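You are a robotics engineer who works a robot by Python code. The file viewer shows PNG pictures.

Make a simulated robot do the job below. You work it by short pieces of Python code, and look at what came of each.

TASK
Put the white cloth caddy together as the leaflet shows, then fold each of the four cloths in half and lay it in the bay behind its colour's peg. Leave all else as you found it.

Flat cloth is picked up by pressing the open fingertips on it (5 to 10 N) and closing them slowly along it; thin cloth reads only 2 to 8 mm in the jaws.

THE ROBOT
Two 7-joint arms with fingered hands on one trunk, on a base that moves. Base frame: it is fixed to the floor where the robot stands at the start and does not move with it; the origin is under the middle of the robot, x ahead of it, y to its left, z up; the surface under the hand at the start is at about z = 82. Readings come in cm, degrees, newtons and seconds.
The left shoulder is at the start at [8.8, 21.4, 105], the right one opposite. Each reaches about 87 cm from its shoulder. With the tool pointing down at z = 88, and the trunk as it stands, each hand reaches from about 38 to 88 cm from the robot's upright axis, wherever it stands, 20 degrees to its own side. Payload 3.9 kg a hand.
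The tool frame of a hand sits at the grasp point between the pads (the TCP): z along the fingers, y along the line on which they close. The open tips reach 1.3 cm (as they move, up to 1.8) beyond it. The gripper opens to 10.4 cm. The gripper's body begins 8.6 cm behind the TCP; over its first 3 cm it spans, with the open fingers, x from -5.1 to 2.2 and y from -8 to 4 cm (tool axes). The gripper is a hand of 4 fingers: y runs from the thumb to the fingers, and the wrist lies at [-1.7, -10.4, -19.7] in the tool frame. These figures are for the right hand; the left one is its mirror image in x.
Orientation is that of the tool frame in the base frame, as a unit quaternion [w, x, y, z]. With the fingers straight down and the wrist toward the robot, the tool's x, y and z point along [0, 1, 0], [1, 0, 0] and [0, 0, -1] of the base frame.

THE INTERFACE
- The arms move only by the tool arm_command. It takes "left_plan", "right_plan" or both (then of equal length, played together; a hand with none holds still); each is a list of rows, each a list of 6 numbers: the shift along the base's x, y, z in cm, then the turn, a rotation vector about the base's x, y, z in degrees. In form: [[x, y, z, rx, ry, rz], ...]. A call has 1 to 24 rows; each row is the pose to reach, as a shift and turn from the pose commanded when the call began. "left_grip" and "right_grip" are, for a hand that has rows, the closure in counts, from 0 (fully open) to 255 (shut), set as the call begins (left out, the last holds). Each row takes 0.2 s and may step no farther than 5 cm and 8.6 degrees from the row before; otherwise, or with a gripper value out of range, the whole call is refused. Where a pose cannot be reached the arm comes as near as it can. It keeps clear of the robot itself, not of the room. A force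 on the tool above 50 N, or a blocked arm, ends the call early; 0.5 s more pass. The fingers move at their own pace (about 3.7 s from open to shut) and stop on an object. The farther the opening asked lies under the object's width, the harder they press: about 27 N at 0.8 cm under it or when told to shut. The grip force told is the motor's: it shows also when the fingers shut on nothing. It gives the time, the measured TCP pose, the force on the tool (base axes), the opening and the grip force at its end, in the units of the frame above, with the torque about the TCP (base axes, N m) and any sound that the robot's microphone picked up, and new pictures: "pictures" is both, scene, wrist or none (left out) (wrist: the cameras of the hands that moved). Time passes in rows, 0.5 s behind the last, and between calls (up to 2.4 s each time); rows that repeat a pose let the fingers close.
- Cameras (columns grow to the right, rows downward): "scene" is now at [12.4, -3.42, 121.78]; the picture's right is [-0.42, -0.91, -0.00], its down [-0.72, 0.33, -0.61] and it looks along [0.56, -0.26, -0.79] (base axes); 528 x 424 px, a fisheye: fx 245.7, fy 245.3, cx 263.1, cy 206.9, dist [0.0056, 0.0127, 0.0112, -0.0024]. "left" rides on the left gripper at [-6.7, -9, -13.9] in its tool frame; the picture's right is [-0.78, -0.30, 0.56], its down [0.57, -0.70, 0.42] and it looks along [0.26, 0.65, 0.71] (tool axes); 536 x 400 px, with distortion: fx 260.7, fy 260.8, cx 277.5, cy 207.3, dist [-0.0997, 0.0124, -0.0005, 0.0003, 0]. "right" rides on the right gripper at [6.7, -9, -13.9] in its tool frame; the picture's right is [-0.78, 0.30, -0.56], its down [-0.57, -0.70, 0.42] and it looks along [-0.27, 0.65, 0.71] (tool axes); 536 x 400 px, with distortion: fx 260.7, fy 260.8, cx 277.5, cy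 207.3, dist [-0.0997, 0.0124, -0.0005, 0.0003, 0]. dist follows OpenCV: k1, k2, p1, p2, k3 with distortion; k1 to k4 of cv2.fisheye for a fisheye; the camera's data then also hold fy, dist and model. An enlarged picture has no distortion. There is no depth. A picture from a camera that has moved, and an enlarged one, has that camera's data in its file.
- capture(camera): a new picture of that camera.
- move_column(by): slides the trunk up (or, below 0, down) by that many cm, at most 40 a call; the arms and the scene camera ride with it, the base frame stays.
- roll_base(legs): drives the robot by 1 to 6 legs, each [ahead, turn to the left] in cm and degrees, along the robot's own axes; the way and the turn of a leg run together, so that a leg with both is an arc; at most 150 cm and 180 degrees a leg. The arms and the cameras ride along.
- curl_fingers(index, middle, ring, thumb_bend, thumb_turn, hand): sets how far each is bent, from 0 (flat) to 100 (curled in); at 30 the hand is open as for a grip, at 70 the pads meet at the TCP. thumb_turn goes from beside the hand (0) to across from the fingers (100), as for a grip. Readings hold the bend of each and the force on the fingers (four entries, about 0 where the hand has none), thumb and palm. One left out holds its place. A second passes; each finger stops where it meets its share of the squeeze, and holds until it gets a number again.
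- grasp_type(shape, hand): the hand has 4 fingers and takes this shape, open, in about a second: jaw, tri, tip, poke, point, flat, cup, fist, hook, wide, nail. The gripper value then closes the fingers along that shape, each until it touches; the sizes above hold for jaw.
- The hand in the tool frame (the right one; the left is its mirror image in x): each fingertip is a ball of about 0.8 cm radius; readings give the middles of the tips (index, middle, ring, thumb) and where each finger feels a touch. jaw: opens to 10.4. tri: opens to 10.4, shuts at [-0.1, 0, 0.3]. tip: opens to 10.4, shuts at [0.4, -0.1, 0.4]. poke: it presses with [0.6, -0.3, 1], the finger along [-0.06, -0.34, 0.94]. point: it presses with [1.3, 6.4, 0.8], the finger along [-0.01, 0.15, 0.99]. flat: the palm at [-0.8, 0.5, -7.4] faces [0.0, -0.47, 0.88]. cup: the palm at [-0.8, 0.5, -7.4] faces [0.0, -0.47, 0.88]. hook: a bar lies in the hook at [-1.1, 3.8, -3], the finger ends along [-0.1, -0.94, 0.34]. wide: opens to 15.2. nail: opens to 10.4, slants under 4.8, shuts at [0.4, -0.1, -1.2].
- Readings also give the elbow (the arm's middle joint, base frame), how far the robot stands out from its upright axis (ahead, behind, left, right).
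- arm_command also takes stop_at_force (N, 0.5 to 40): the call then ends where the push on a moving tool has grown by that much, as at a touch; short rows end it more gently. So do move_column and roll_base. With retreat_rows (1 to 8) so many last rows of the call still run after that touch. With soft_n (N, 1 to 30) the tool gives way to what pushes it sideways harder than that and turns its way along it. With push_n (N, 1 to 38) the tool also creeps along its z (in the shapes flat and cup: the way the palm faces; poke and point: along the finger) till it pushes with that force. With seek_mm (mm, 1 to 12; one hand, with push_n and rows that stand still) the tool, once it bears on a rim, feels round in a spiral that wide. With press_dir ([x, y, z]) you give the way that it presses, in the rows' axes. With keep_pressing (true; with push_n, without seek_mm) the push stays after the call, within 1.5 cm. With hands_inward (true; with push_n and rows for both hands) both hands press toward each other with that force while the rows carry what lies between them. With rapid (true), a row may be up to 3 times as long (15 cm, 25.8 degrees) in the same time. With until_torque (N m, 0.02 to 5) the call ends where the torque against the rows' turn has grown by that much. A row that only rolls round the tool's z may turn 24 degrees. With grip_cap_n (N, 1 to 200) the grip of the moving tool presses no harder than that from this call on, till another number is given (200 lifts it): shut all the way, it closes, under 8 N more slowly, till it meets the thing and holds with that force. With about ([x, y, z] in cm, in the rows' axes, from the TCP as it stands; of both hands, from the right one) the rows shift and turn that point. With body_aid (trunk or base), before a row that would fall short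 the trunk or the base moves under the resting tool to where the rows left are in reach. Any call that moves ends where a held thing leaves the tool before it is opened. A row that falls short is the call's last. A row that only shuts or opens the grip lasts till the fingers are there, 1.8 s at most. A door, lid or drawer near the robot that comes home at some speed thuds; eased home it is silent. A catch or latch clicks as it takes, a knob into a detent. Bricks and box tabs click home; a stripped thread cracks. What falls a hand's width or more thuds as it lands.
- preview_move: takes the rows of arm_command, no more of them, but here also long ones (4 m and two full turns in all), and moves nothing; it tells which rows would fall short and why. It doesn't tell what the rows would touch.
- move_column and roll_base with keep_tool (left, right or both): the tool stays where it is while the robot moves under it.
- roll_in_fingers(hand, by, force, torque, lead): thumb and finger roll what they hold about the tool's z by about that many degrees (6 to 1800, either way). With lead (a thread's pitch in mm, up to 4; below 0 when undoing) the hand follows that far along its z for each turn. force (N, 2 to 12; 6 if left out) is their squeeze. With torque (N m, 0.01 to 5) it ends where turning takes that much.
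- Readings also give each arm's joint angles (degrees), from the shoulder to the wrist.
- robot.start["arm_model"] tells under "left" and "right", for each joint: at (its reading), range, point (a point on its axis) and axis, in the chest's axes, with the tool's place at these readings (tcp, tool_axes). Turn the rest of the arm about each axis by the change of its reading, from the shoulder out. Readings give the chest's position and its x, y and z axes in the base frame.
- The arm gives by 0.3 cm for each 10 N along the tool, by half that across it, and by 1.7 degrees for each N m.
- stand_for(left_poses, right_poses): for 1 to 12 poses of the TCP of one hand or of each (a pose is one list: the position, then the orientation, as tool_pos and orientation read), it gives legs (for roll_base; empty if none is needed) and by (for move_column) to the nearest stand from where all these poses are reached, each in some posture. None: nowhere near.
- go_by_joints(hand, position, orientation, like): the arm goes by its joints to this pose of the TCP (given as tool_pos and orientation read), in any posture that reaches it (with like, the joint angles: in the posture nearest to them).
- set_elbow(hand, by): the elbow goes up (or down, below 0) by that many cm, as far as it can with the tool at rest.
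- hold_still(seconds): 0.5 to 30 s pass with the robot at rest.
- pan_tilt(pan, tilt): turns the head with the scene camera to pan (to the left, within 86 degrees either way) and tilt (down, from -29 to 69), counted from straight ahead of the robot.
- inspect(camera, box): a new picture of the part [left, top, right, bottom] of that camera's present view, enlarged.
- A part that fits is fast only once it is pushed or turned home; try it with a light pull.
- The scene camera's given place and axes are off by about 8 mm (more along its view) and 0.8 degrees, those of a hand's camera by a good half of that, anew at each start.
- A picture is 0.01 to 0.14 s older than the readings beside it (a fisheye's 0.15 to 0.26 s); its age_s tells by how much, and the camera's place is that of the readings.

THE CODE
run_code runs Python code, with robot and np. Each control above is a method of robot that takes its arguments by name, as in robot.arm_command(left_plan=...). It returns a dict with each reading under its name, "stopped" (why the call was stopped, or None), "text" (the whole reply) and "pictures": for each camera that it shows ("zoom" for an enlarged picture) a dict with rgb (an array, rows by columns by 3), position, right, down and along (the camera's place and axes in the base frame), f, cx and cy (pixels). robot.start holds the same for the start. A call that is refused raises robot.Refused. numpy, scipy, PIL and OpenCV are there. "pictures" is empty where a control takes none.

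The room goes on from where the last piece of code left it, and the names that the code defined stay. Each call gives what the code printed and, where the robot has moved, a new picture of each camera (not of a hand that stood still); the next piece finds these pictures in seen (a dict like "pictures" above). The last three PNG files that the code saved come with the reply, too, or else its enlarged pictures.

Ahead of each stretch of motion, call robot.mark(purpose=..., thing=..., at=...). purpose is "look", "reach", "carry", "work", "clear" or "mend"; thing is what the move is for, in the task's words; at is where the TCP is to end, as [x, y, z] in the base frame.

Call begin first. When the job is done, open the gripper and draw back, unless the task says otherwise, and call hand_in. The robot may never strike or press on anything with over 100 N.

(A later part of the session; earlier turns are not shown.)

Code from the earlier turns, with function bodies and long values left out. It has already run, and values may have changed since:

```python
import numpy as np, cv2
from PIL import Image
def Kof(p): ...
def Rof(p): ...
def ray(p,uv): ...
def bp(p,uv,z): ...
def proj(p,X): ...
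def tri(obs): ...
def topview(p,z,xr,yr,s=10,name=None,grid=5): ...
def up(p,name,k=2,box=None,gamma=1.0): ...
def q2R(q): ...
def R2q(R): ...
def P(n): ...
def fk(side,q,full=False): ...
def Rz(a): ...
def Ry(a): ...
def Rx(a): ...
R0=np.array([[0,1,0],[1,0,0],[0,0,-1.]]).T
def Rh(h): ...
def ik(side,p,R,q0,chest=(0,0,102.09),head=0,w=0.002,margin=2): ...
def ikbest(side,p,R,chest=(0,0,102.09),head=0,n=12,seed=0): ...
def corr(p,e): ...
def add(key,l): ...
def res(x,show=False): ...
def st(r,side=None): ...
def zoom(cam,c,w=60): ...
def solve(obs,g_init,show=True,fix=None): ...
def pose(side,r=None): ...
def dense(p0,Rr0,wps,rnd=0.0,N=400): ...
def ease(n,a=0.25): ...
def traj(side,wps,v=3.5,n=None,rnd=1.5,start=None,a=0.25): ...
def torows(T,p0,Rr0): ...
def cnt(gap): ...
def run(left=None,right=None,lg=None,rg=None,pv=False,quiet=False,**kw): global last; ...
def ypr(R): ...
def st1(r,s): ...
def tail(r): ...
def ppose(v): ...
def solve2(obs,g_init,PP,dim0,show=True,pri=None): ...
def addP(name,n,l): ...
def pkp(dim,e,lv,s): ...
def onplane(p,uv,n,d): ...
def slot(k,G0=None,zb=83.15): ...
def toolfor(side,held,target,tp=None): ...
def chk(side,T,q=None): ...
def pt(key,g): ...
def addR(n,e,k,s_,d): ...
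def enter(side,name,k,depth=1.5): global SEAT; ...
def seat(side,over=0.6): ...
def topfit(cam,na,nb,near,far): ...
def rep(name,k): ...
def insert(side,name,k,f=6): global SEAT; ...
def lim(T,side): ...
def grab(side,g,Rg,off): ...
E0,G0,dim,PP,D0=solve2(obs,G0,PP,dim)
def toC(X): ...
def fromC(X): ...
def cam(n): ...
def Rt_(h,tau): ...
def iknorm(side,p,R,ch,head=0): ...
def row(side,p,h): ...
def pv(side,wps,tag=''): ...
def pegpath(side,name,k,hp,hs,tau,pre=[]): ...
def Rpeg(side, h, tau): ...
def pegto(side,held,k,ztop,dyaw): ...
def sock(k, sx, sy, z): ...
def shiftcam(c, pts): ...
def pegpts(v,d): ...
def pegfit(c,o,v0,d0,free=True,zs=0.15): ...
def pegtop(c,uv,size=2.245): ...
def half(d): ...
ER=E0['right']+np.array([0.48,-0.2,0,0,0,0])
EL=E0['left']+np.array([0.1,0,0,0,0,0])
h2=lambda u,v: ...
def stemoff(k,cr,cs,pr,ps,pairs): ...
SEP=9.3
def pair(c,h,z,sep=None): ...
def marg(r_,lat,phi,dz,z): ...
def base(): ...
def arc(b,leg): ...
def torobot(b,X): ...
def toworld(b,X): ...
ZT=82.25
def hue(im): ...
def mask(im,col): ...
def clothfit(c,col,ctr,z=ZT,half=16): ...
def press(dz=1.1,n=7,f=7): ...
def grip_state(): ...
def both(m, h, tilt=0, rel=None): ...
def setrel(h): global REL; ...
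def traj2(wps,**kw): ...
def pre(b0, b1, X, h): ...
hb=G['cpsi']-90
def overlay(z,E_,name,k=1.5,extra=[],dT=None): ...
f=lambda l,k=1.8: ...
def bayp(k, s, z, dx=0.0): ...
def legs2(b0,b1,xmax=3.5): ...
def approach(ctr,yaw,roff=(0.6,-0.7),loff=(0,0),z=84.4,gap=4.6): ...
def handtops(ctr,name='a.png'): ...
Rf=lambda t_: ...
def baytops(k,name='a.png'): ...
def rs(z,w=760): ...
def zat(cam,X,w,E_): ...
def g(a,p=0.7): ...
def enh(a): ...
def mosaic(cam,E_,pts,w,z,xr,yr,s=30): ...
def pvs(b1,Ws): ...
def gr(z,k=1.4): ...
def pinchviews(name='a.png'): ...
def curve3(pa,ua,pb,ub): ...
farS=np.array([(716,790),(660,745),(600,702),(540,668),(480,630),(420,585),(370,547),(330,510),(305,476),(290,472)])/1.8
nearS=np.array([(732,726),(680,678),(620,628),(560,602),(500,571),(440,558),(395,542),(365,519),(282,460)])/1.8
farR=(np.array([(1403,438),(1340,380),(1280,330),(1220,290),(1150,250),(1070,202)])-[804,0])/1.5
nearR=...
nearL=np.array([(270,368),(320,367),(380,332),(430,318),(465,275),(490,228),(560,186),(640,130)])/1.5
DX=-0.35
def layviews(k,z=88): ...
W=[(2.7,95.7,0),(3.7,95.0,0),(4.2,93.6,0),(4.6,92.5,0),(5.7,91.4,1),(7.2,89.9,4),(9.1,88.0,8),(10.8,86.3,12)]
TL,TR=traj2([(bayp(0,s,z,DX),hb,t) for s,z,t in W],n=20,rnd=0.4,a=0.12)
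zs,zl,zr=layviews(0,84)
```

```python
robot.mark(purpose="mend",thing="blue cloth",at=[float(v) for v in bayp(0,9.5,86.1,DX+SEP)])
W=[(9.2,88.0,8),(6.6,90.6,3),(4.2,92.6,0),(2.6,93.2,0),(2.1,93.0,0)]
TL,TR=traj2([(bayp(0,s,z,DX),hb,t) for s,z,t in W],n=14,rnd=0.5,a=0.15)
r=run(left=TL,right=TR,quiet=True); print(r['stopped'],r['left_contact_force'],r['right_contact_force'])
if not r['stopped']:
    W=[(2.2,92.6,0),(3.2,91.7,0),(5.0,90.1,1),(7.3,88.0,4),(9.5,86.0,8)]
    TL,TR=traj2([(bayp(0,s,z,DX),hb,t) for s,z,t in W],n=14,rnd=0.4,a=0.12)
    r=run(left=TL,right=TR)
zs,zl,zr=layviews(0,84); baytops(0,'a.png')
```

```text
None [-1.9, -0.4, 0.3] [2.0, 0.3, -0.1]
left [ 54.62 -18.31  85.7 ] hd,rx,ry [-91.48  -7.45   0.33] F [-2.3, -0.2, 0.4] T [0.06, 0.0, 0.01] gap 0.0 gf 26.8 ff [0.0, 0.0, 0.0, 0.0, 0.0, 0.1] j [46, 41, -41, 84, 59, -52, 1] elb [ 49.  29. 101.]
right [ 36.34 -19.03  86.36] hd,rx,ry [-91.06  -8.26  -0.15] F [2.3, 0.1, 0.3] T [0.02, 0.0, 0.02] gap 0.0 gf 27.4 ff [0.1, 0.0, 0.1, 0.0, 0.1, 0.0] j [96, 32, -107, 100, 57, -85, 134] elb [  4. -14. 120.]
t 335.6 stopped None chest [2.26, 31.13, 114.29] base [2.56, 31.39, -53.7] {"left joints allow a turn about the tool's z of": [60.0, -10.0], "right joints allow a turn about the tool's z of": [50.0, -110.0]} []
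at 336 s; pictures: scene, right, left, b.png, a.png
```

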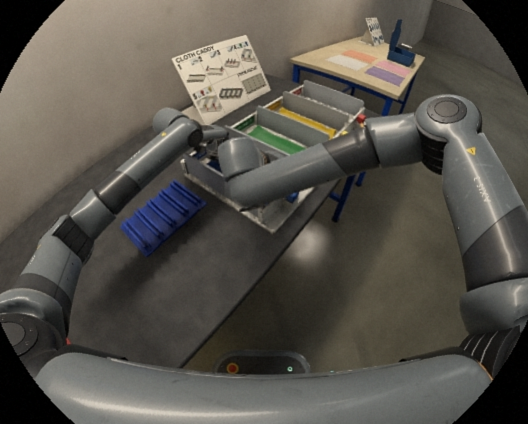

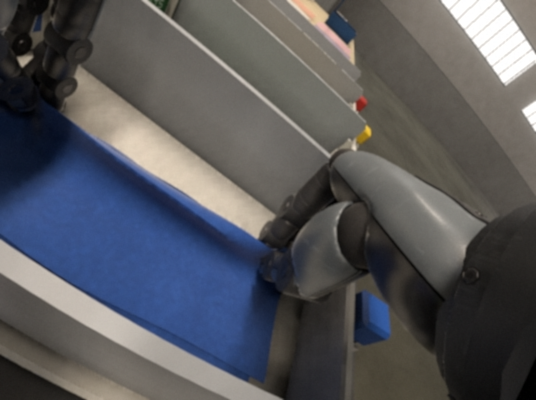

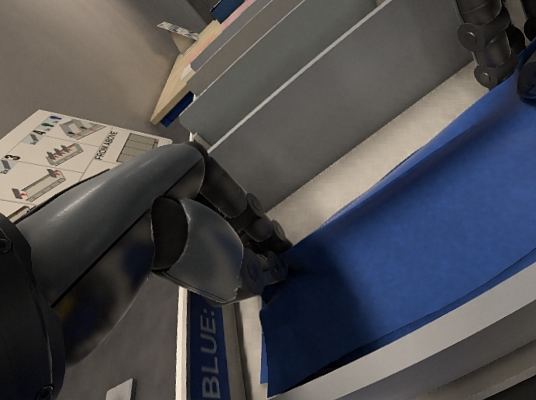

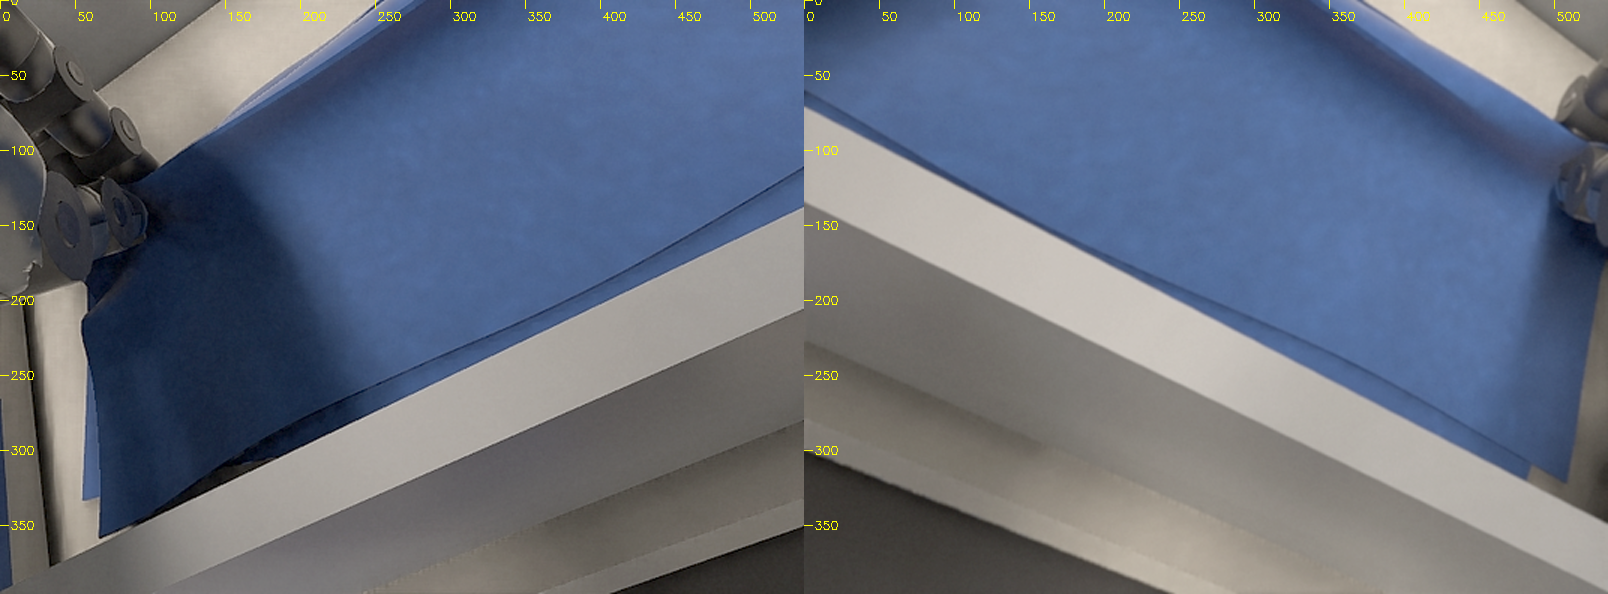

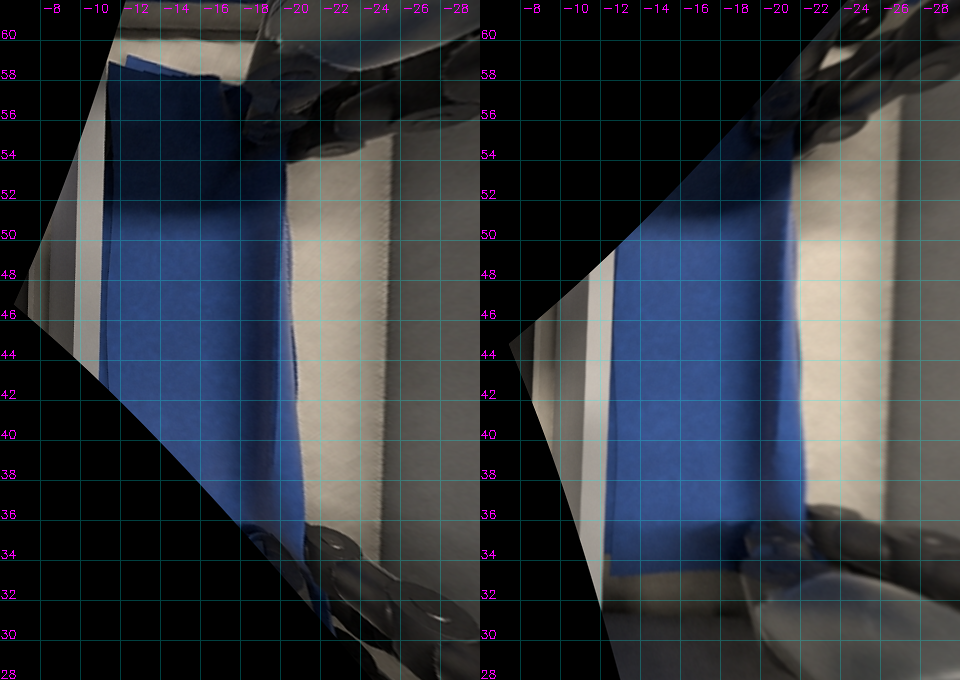

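```python
TL,TR=traj2([(bayp(0,10.6,85.6,DX),hb,11)],n=3)
r=run(left=TL,right=TR,quiet=True)
robot.mark(purpose="clear",thing="blue cloth",at=[float(v) for v in bayp(0,7,101,DX+SEP)])
r=run(left=[pose('left')]*4,right=[pose('right')]*4,lg=cnt(2.6),rg=cnt(2.6))
TL,TR=traj2([(bayp(0,10.5,90.5,DX),hb,10),(bayp(0,7.5,101,DX),hb,0)],n=11,rnd=2)
r=run(left=TL,right=TR)
zs,zl,zr=layviews(0,84); baytops(0,'c.png')
```

```text
left [ 54.6  -19.44  85.25] hd,rx,ry [-91.15 -11.13   0.23] F [-0.1, -0.3, 0.3] T [0.08, -0.01, 0.0] gap 2.74 gf 0.0 ff [0.0, 0.1, 0.0, 0.1, 0.1, 0.0] j [45, 40, -41, 83, 57, -48, 1] elb [ 49.  29. 100.]
right [ 36.29 -20.07  85.91] hd,rx,ry [-91.47 -10.79   0.6 ] F [-0.2, 0.0, 0.1] T [0.01, 0.0, 0.02] gap 2.71 gf 0.1 ff [0.1, 0.0, 0.1, 0.0, 0.0, 0.0] j [95, 30, -108, 98, 56, -86, 134] elb [  5. -14. 119.]
t 338.3 stopped None chest [2.28, 31.14, 114.29] base [2.56, 31.39, -53.7] {'left_mean force': [-0.46, -0.38, 0.53], 'right_mean force': [0.4, 0.07, 0.16], "left joints allow a turn about the tool's z of": [60.0, -10.0], "right joints allow a turn about the tool's z of": [50.0, -110.0]} []
left [ 54.67 -16.19 100.76] hd,rx,ry [-91.38  -0.35  -0.23] F [-0.1, -0.6, 0.1] T [0.1, -0.01, -0.01] gap 2.74 gf 0.0 ff [0.0, 0.0, 0.0, 0.0, 0.0, 0.0] j [59, 46, -36, 89, 68, -74, 6] elb [ 52.  27. 108.]
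right [ 36.43 -17.12 101.24] hd,rx,ry [-91.26  -0.12  -0.23] F [-0.1, 0.2, -0.2] T [-0.05, 0.0, 0.01] gap 2.74 gf 0.1 ff [0.0, 0.0, 0.0, 0.0, 0.0, 0.0] j [107, 41, -93, 104, 76, -91, 122] elb [  1. -14. 127.]
t 340.9 stopped None chest [2.26, 31.14, 114.31] base [2.56, 31.39, -53.7] {"left joints allow a turn about the tool's z of": [60.0, -10.0], "right joints allow a turn about the tool's z of": [50.0, -200.0]} []
at 341 s; pictures: scene, right, left, a.png, b.png, c.png
```

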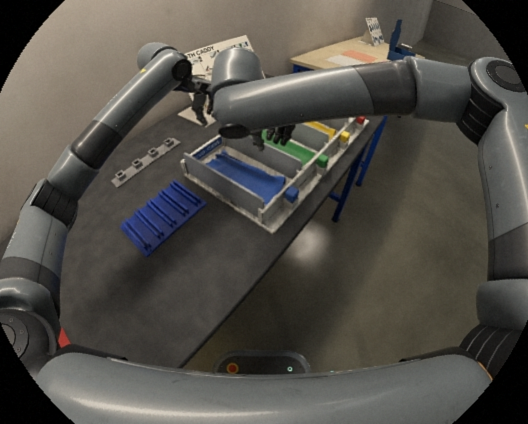

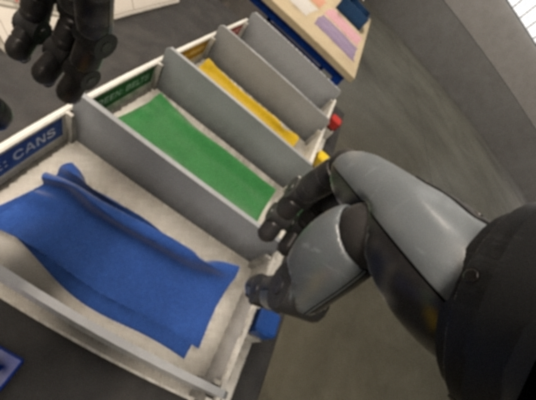

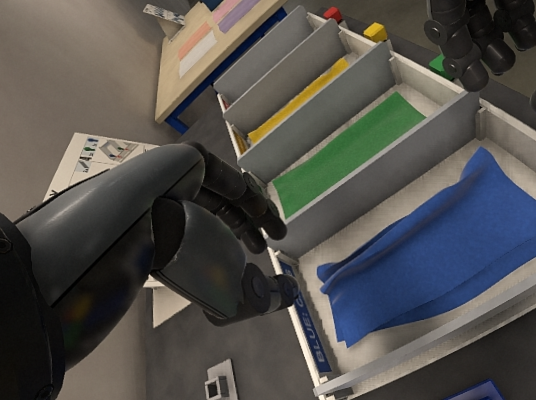

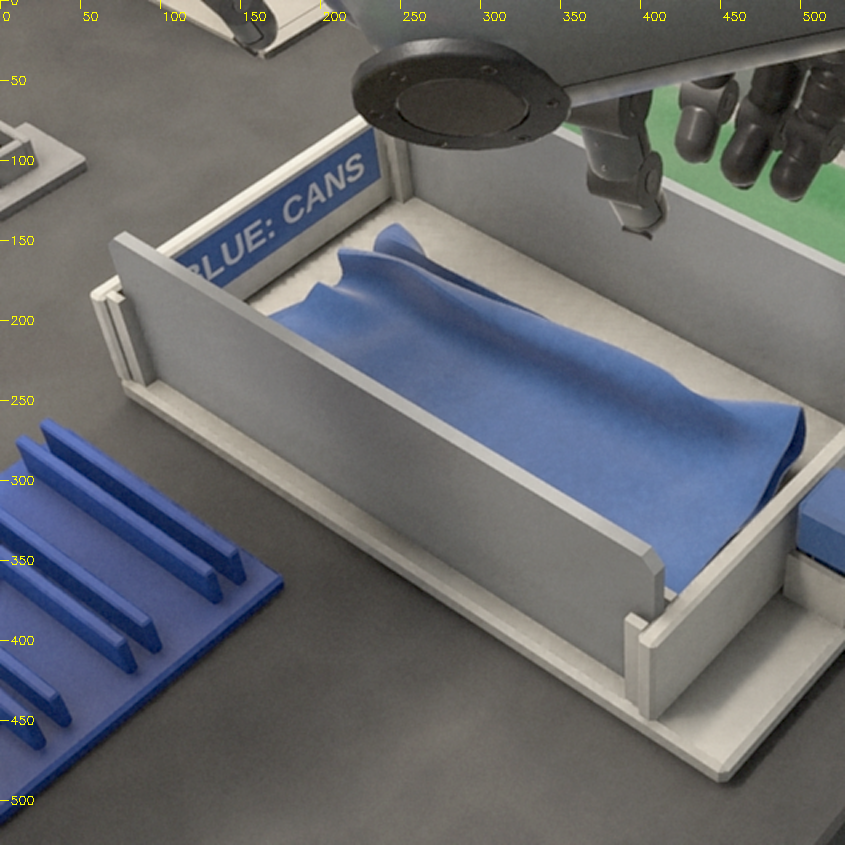

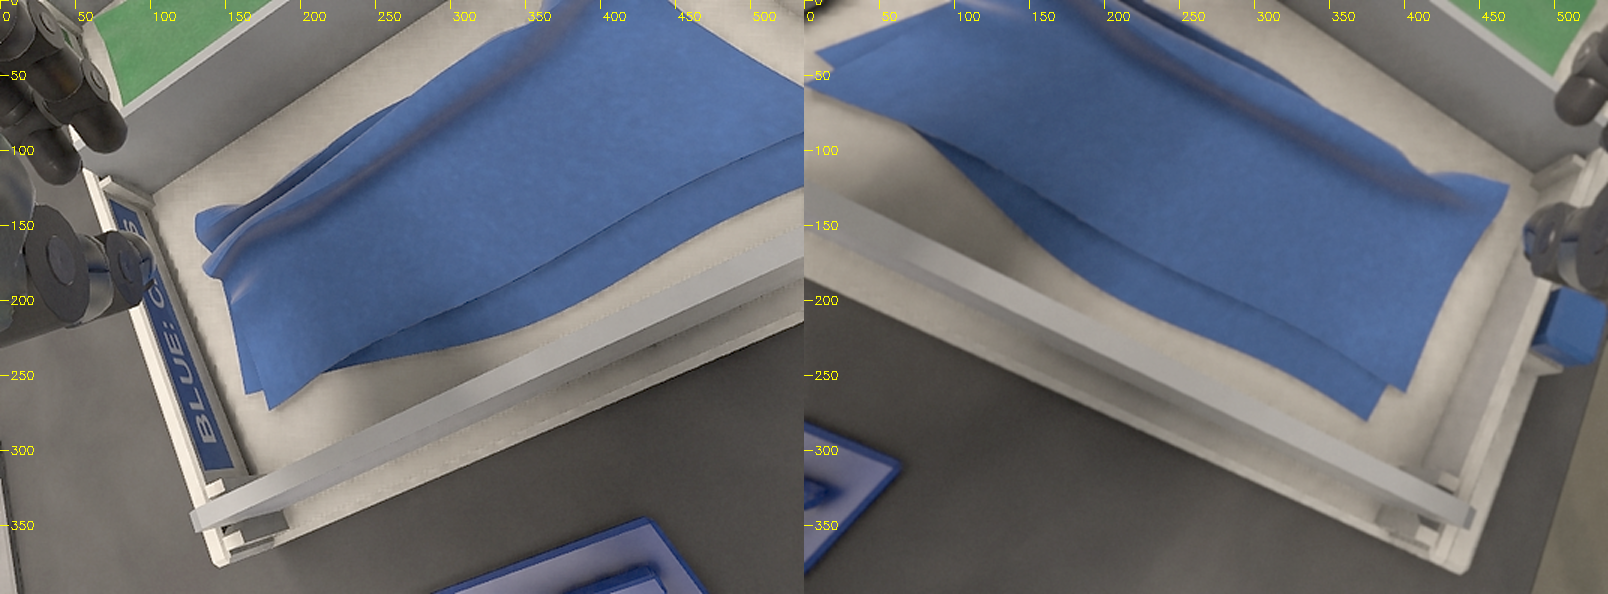

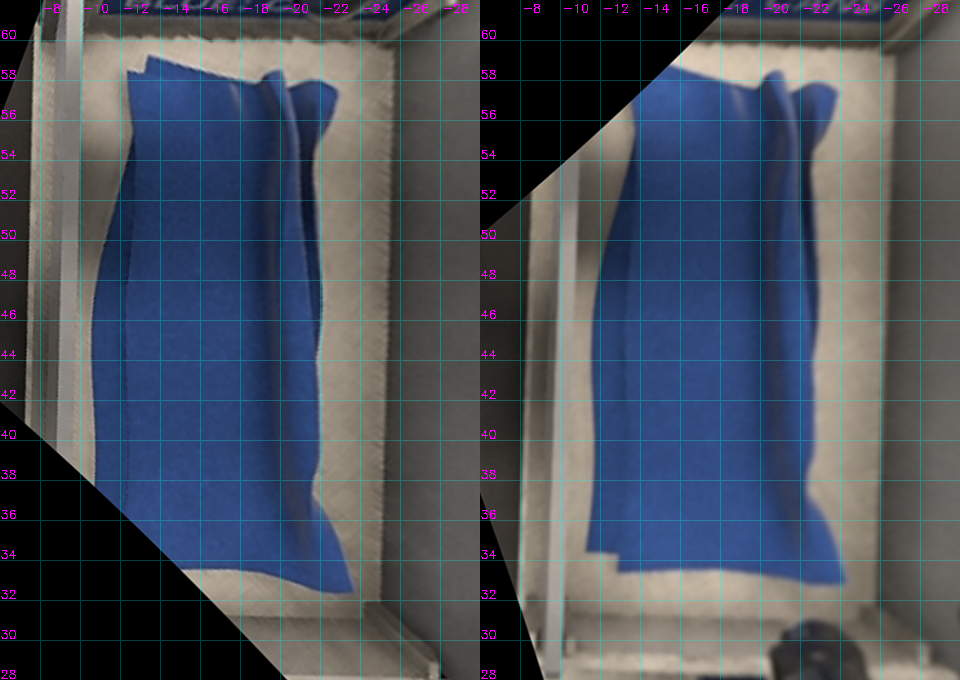

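```python
for n_,us,ul,ur in (('far ridge',(340,251),(203,268),None),('far gusset',(395,224),(196,216),None),('near fold',(803,406),None,(1508-804,186)),('near top corner',None,None,(1406-804,392))):
    if us is None: continue
    if ul: print(n_,tri([(zs,(us[0]/1.6,us[1]/1.6)),(zl,(ul[0]/1.5,ul[1]/1.5))]))
    if ur: print(n_,tri([(zs,(us[0]/1.6,us[1]/1.6)),(zr,(ur[0]/1.5,ur[1]/1.5))]))
z1=zat('scene',[56,-20,84],45,E0['scene']); z2=zat('scene',[35,-20,84],50,E0['scene'])
Image.fromarray(np.hstack([gr(z1,1.4),gr(z2,1.4)])).save('a.png')
z3=zat('left',[54,-20,84],130,EL); z4=zat('right',[54,-20,84],130,ER)
Image.fromarray(np.hstack([gr(z3,1.4),gr(z4,1.4)])).save('b.png')
```

```text
far ridge (array([ 58.14, -19.43,  84.26]), [0.01, 0.01])
far gusset (array([ 57.04, -22.08,  84.68]), [0.08, 0.08])
near fold (array([ 33.74, -22.66,  86.2 ]), [0.28, 0.28])
at 341 s; pictures: a.png, b.png
```

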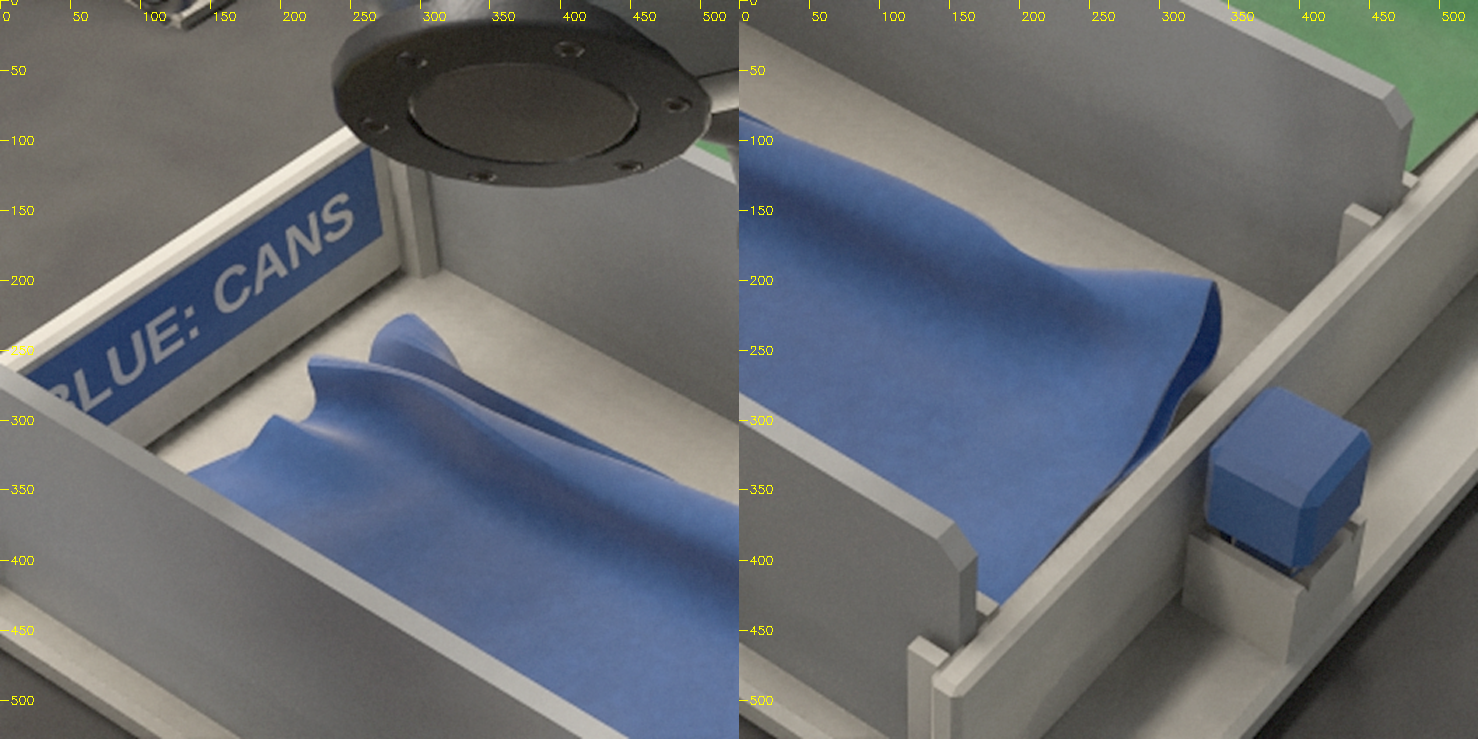

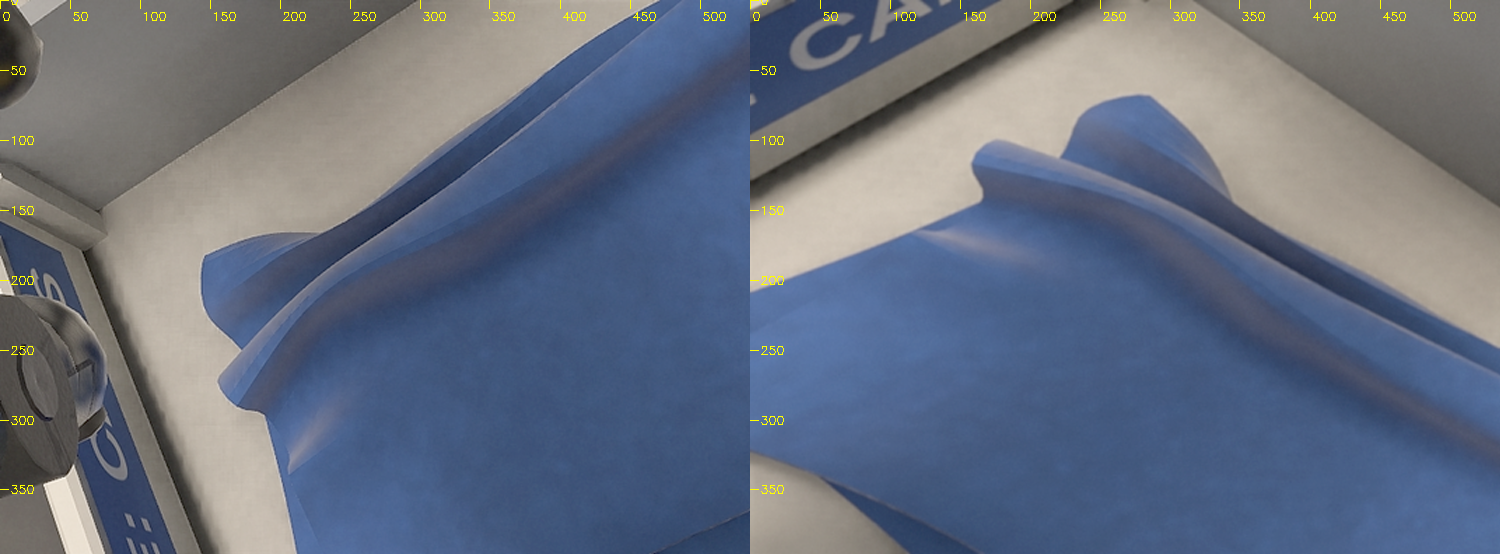

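```python
robot.mark(purpose="work",thing="blue cloth",at=[38.6,-20.5,85.3])
Rt=Rz(hb)@Ry(-5)@R0
T1=traj('right',[(np.array([38.4,-18.0,92.]),Rt),(np.array([38.6,-18.7,88.0]),Rt)],n=8,rnd=1.5)
r=run(right=T1,pv=True)
r=run(right=T1)
T2=[(np.array([38.6,y,z]),Rt) for y,z in ((-19.1,87.4),(-19.6,86.8),(-20.0,86.2),(-20.3,85.7),(-20.4,85.3),(-20.4,85.0))]
r=run(right=T2,stop_at_force=3)
zs,zl,zr=layviews(0,84)
```

```text
every row is in reach
right fingertips at the last pose, as now bent (base frame): [[39.5, -20.8, 87.8], [37.5, -20.7, 87.8], [35.5, -20.7, 88.1], [38.7, -16.6, 87.6]]
right [ 38.63 -18.64  87.98] hd,rx,ry [-91.26  -4.93   0.17] F [0.1, 0.1, 0.0] T [-0.01, 0.01, 0.0] gap 2.74 gf 0.0 ff [0.0, 0.0, 0.0, 0.1, 0.0, 0.0] j [97, 29, -104, 95, 62, -84, 129] elb [  5. -13. 120.]
t 343.0 stopped None chest [2.28, 31.15, 114.27] base [2.56, 31.39, -53.7] {"right joints allow a turn about the tool's z of": [60.0, -90.0]} []
right [ 38.6  -20.39  85.53] hd,rx,ry [-91.26  -4.93   0.05] F [0.3, -0.2, 1.5] T [0.01, 0.01, -0.01] gap 2.64 gf 0.1 ff [0.0, 0.1, 0.1, 0.1, 0.1, 0.1] j [95, 28, -106, 91, 60, -81, 129] elb [  6. -13. 119.]
t 345.2 stopped stopped in row 6 (right hand): the force on the tool changed by as much as was asked; the commanded pose now lies on the row's line, as far along as the tool got chest [2.25, 31.18, 114.27] base [2.56, 31.39, -53.7] {"right joints allow a turn about the tool's z of": [70.0, -100.0], 'stopped in row 6 (right hand)': "the force on the tool changed by as much as was asked; the commanded pose now lies on the row's line, as far along as the tool got"} []
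at 345 s; pictures: scene, right, a.png, b.png
```

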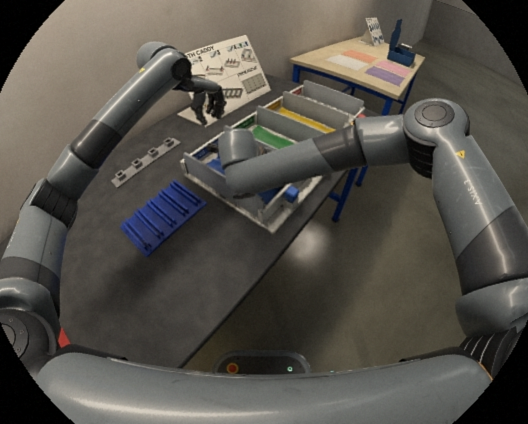

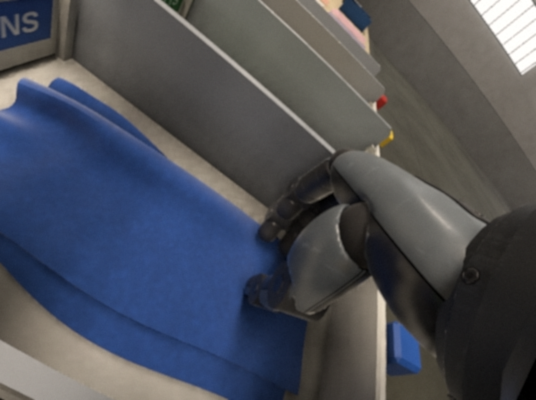

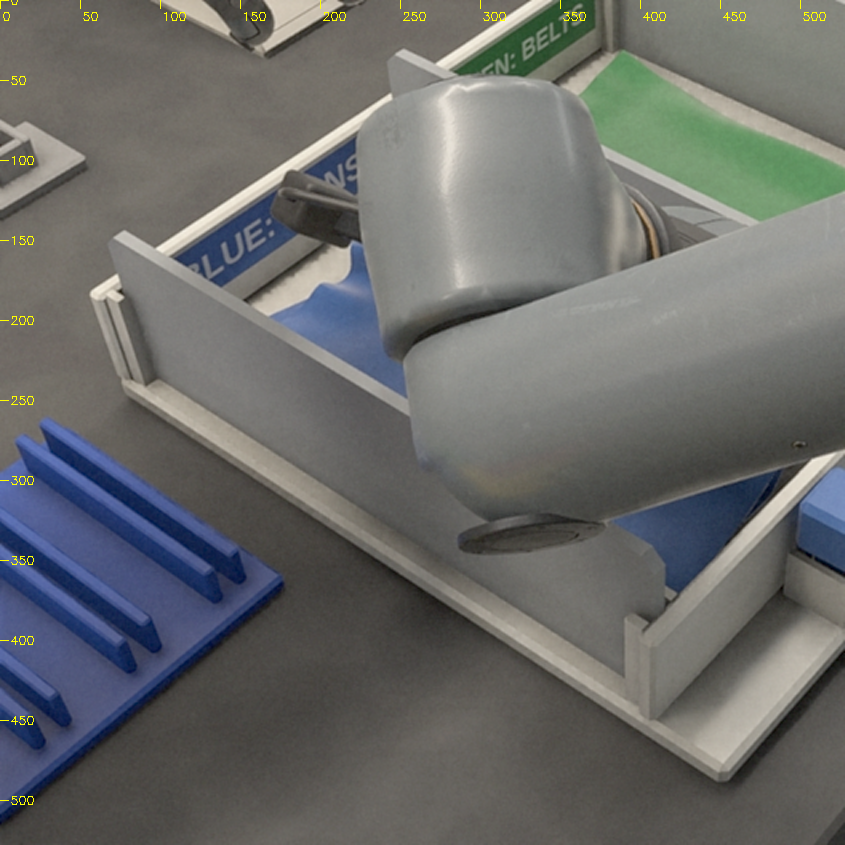

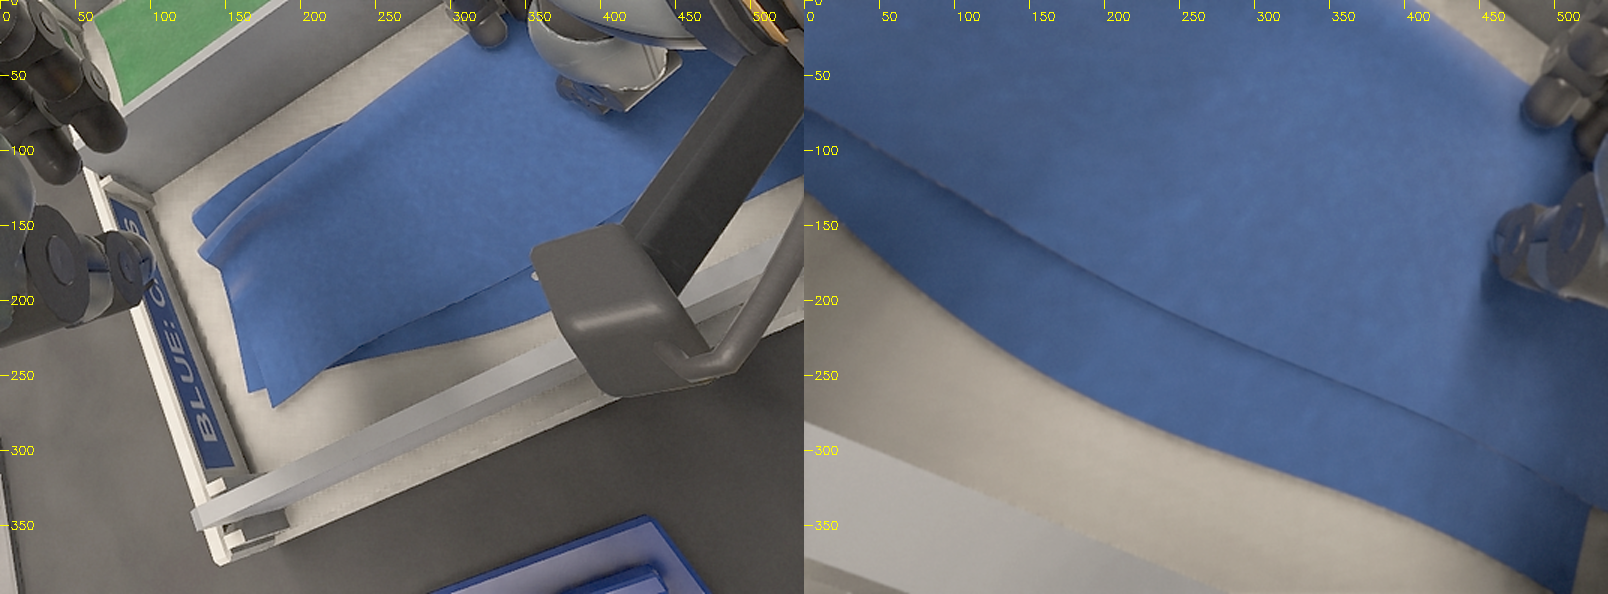

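```python
robot.mark(purpose="clear",thing="blue cloth",at=[36.4,-17.1,101.2])
T1=traj('right',[(np.array([38.4,-20.0,90.]),Rt),(np.array([36.4,-17.1,101.2]),Rh(hb))],n=10,rnd=2)
r=run(right=T1)
zs,zl,zr=layviews(0,84); baytops(0,'b.png')
b0=base(); CR=np.array([39.85,60.7]); YR=-5.0
REL=[(np.array([0,SEP,0.]),R0),(np.array([0,-SEP,0.]),R0)]
import io,contextlib
def pvq(b1,Ws):
    with contextlib.redirect_stdout(io.StringIO()): t=pvs(b1,Ws)
    return t[:150] if 'every row' not in t else 'ok'
for leg in ([-12,75],[-16,75],[-18,72],[-20,70],[-20,75],[-14,72]):
    b1=arc(b0,leg)
    print(leg,b1.round(1),torobot(b1,np.r_[CR,0])[:2].round(1),pvq(b1,[(np.r_[CR,101],YR,0),(np.r_[CR,90],YR,0),(np.r_[CR,82.4],YR,0),(np.r_[CR,106],YR,0)]))
```

```text
right [ 36.31 -17.11 101.09] hd,rx,ry [-91.15  -0.12  -0.23] F [0.2, 0.1, 0.0] T [-0.02, 0.02, -0.02] gap 2.61 gf 0.0 ff [0.0, 0.0, 0.1, 0.0, 0.0, 0.0] j [106, 41, -93, 104, 76, -91, 122] elb [  1. -14. 127.]
t 347.6 stopped None chest [2.28, 31.14, 114.27] base [2.56, 31.39, -53.7] {"right joints allow a turn about the tool's z of": [50.0, -200.0]} []
[-12, 75] [-8.2 34.5 21.3] [54.2  7. ] ok
[-16, 75] [-11.7  35.5  21.3] [57.2  4.7] ok
[-18, 72] [-13.5  36.5  18.3] [58.2  6.2] ok
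[-20, 70] [-15.2  37.4  16.3] [59.4  6.9] ok
[-20, 75] [-15.3  36.6  21.3] [60.1  2.4] ok
[-14, 72] [-9.9 35.4 18.3] [55.2  8.4] ok
at 348 s; pictures: scene, right, a.png, b.png
```

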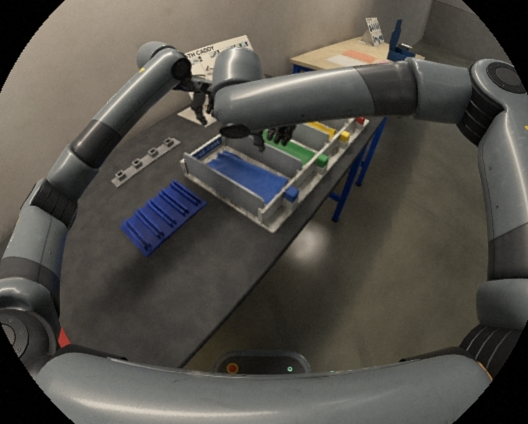

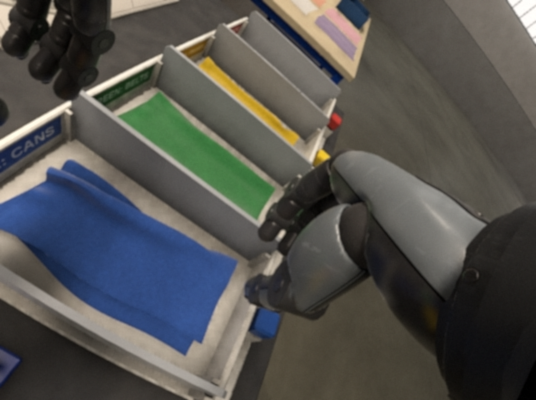

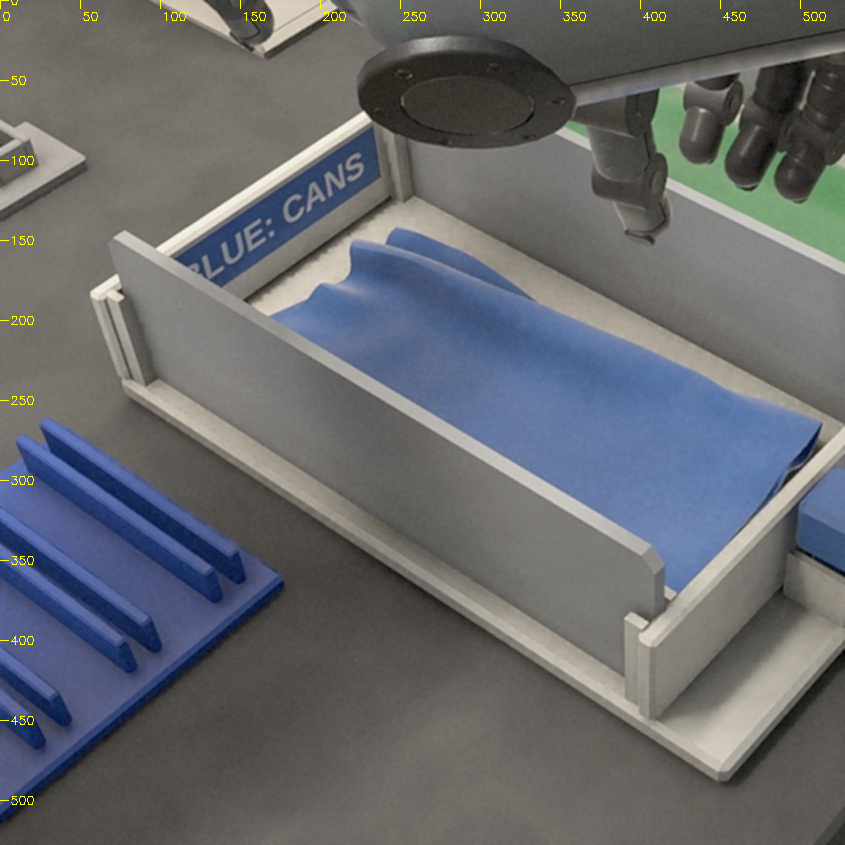

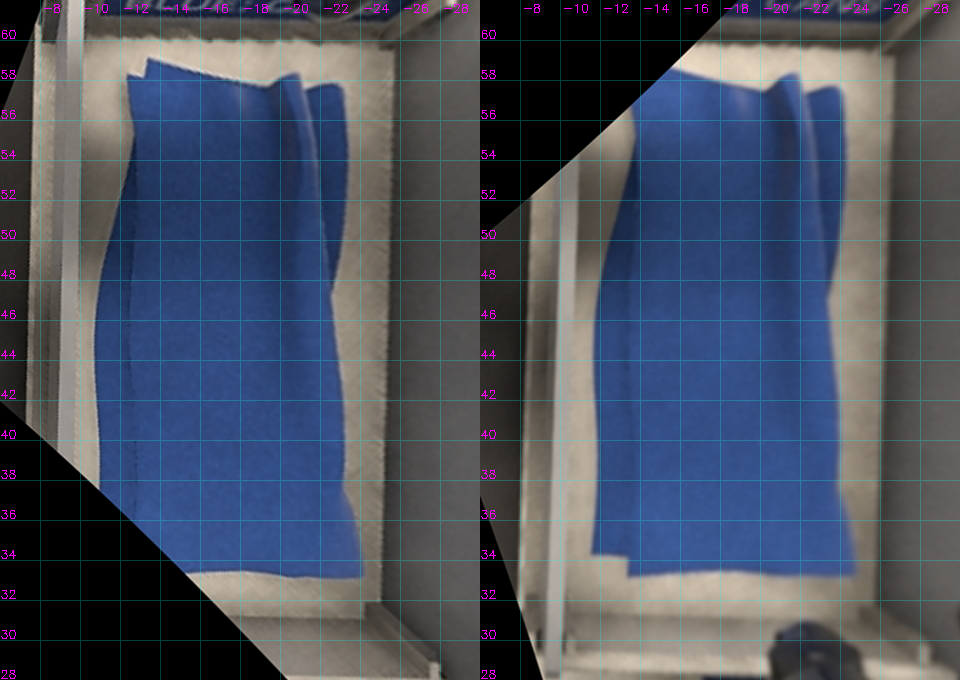

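```python
robot.mark(purpose="reach",thing="red cloth",at=[39.9,60.7,84.0])
last=robot.roll_base(legs=[[-17,75]]); print(last['stopped'],base(),last['left_tool_pos'],last['right_tool_pos'])
ims=[]
for s_,E_ in (('scene',E0['scene']),('left',EL),('right',ER)):
    c=corr(robot.capture(camera=s_)['pictures'][s_],E_)
    try: clothfit(c,'red',CR)
    except Exception as e: print(e)
    ims.append(topview(c,ZT,(22,58),(44,78),15,grid=2))
Image.fromarray(np.hstack(ims)).save('a.png')
```

```text
None [-13.05  35.89  22.4 ] [45.81, 74.74, 100.71] [42.23, 56.79, 101.11]
red corners [[53.4, 71.7], [51.4, 47.5], [26.2, 49.9], [28.6, 74.1]] centre [39.88 60.8 ] yaw -5.3 size 24.295318479081523 25.16470742925496
red corners [[53.4, 71.9], [51.0, 47.5], [43.2, 47.7], [32.6, 73.9]] centre [45.03 60.25] yaw 2.5 size 25.638106404334938 14.292393081636119
red corners [[54.6, 71.5], [52.0, 47.0], [32.4, 48.8], [30.2, 71.0]] centre [42.27 59.58] yaw -1.0 size 23.35048179374464 21.959622036820218
at 351 s; pictures: scene, right, left, a.png
```

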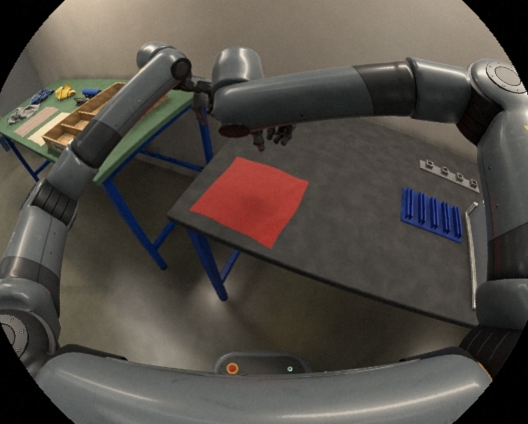

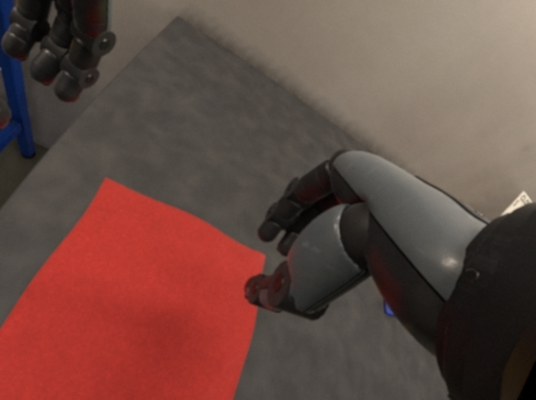

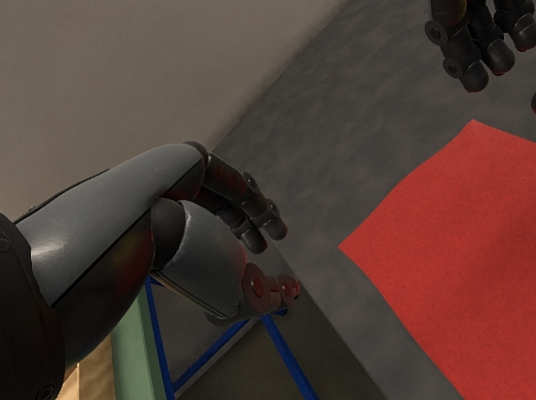

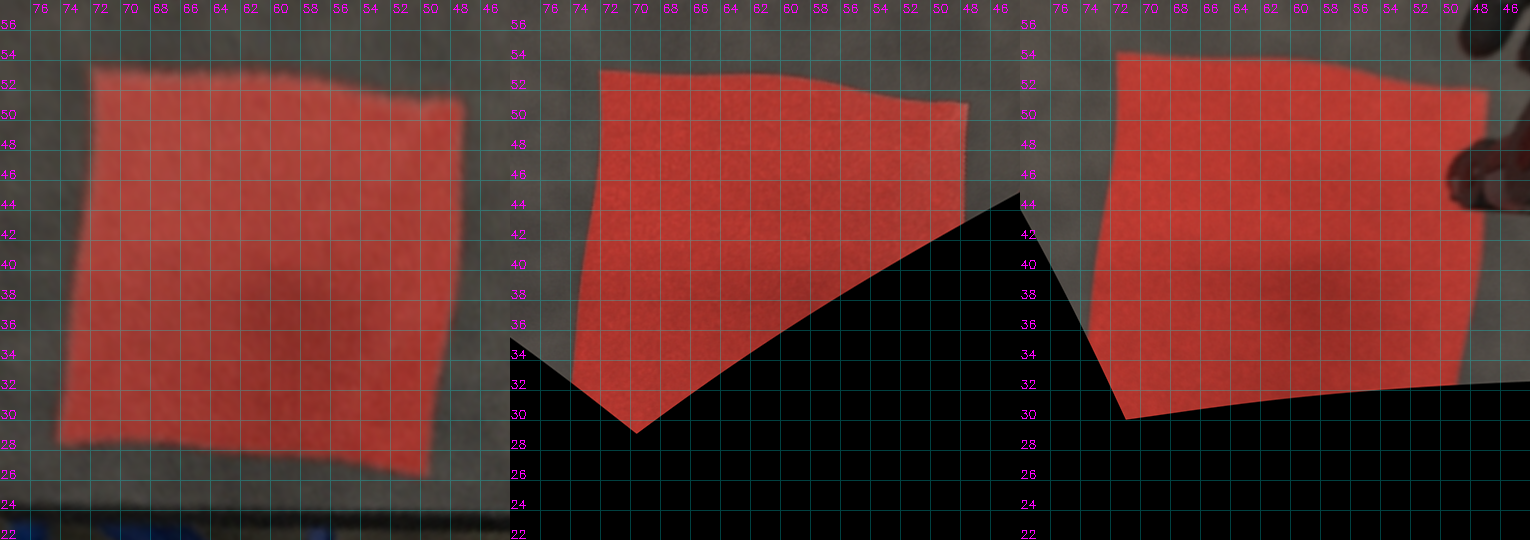

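```python
CR=np.array([39.9,60.5]); YR=-5.5
robot.mark(purpose="reach",thing="red cloth",at=[40.8,69.8,83.4])
r=approach(CR,YR,roff=(0.9,-0.6),gap=5.8)
if r is not None:
    print(r['stopped'],r['left_contact_force'],r['right_contact_force'])
    r=press(dz=0.7,n=5,f=7)
    handtops(CR)
    print(r['left_fingertips'],r['right_fingertips'])
```

```text
(np.float64(1.6288111300443953), np.float64(1.151641858175947)) (np.float64(1.6149704119162769), np.float64(1.1245081868128535))
every row is in reach
left fingertips at the last pose, as now bent (base frame): [[42.7, 68.7, 82.2], [42.9, 70.7, 82.2], [43.1, 72.7, 82.6], [38.5, 70.0, 82.4]]
right fingertips at the last pose, as now bent (base frame): [[42.0, 51.4, 82.5], [41.8, 49.4, 82.5], [41.7, 47.4, 82.8], [37.7, 50.9, 82.6]]
left [40.71 69.8  84.42] hd,rx,ry [-5.68  0.01  0.16] F [0.2, 0.0, 0.3] T [0.0, 0.05, -0.01] gap 5.64 gf 0.2 ff [0.0, 0.0, 0.1, 0.0, 0.0, 0.0] j [39, 45, -44, 103, 44, -64, 26] elb [ -3.  82. 100.]
right [39.84 50.66 84.71] hd,rx,ry [-5.59  0.    0.  ] F [-0.1, 0.1, 0.0] T [-0.02, -0.02, -0.01] gap 5.71 gf 0.0 ff [0.0, 0.0, 0.1, 0.1, 0.0, 0.1] j [92, 47, -107, 118, 51, -79, 129] elb [ 32.  19. 120.]
t 354.3 stopped None chest [-12.98, 35.58, 114.26] base [-13.05, 35.89, 22.4] {"left joints allow a turn about the tool's z of": [110.0, -20.0], "right joints allow a turn about the tool's z of": [60.0, -360.0]} []
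None [0.2, 0.0, 0.3] [-0.1, 0.1, 0.0]
left [40.76 69.75 83.18] hd,rx,ry [-5.68  0.06 -0.41] F [0.2, 0.8, 6.9] T [0.06, -0.04, 0.04] gap 5.68 gf 0.0 ff [0.0, 0.0, 0.0, 0.0, 0.0, 0.0] j [38, 44, -45, 102, 42, -62, 26] elb [-3. 81. 99.]
right [39.89 50.66 83.7 ] hd,rx,ry [-5.68  0.12 -0.82] F [-0.6, -0.6, 7.5] T [-0.03, -0.26, -0.02] gap 5.81 gf 0.2 ff [0.0, 0.0, 0.1, 0.0, 0.0, 0.1] j [91, 46, -108, 116, 49, -78, 130] elb [ 33.  19. 119.]
t 355.8 stopped None chest [-13.15, 35.52, 114.24] base [-13.05, 35.89, 22.4] {'left_mean force': [0.42, 0.63, 5.47], 'right_mean force': [-0.08, -0.72, 7.26], "left joints allow a turn about the tool's z of": [110.0, -20.0], "right joints allow a turn about the tool's z of": [70.0, -100.0]} []
[[-1.0, 3.59, 0.39], [1.03, 3.7, 0.4], [3.25, 3.61, -0.02], [-0.06, -3.85, 0.31]] [[1.04, 3.6, 0.51], [-1.01, 3.59, 0.44], [-3.22, 3.67, -0.03], [0.0, -3.79, 0.25]]
at 356 s; pictures: scene, right, left, a.png
```

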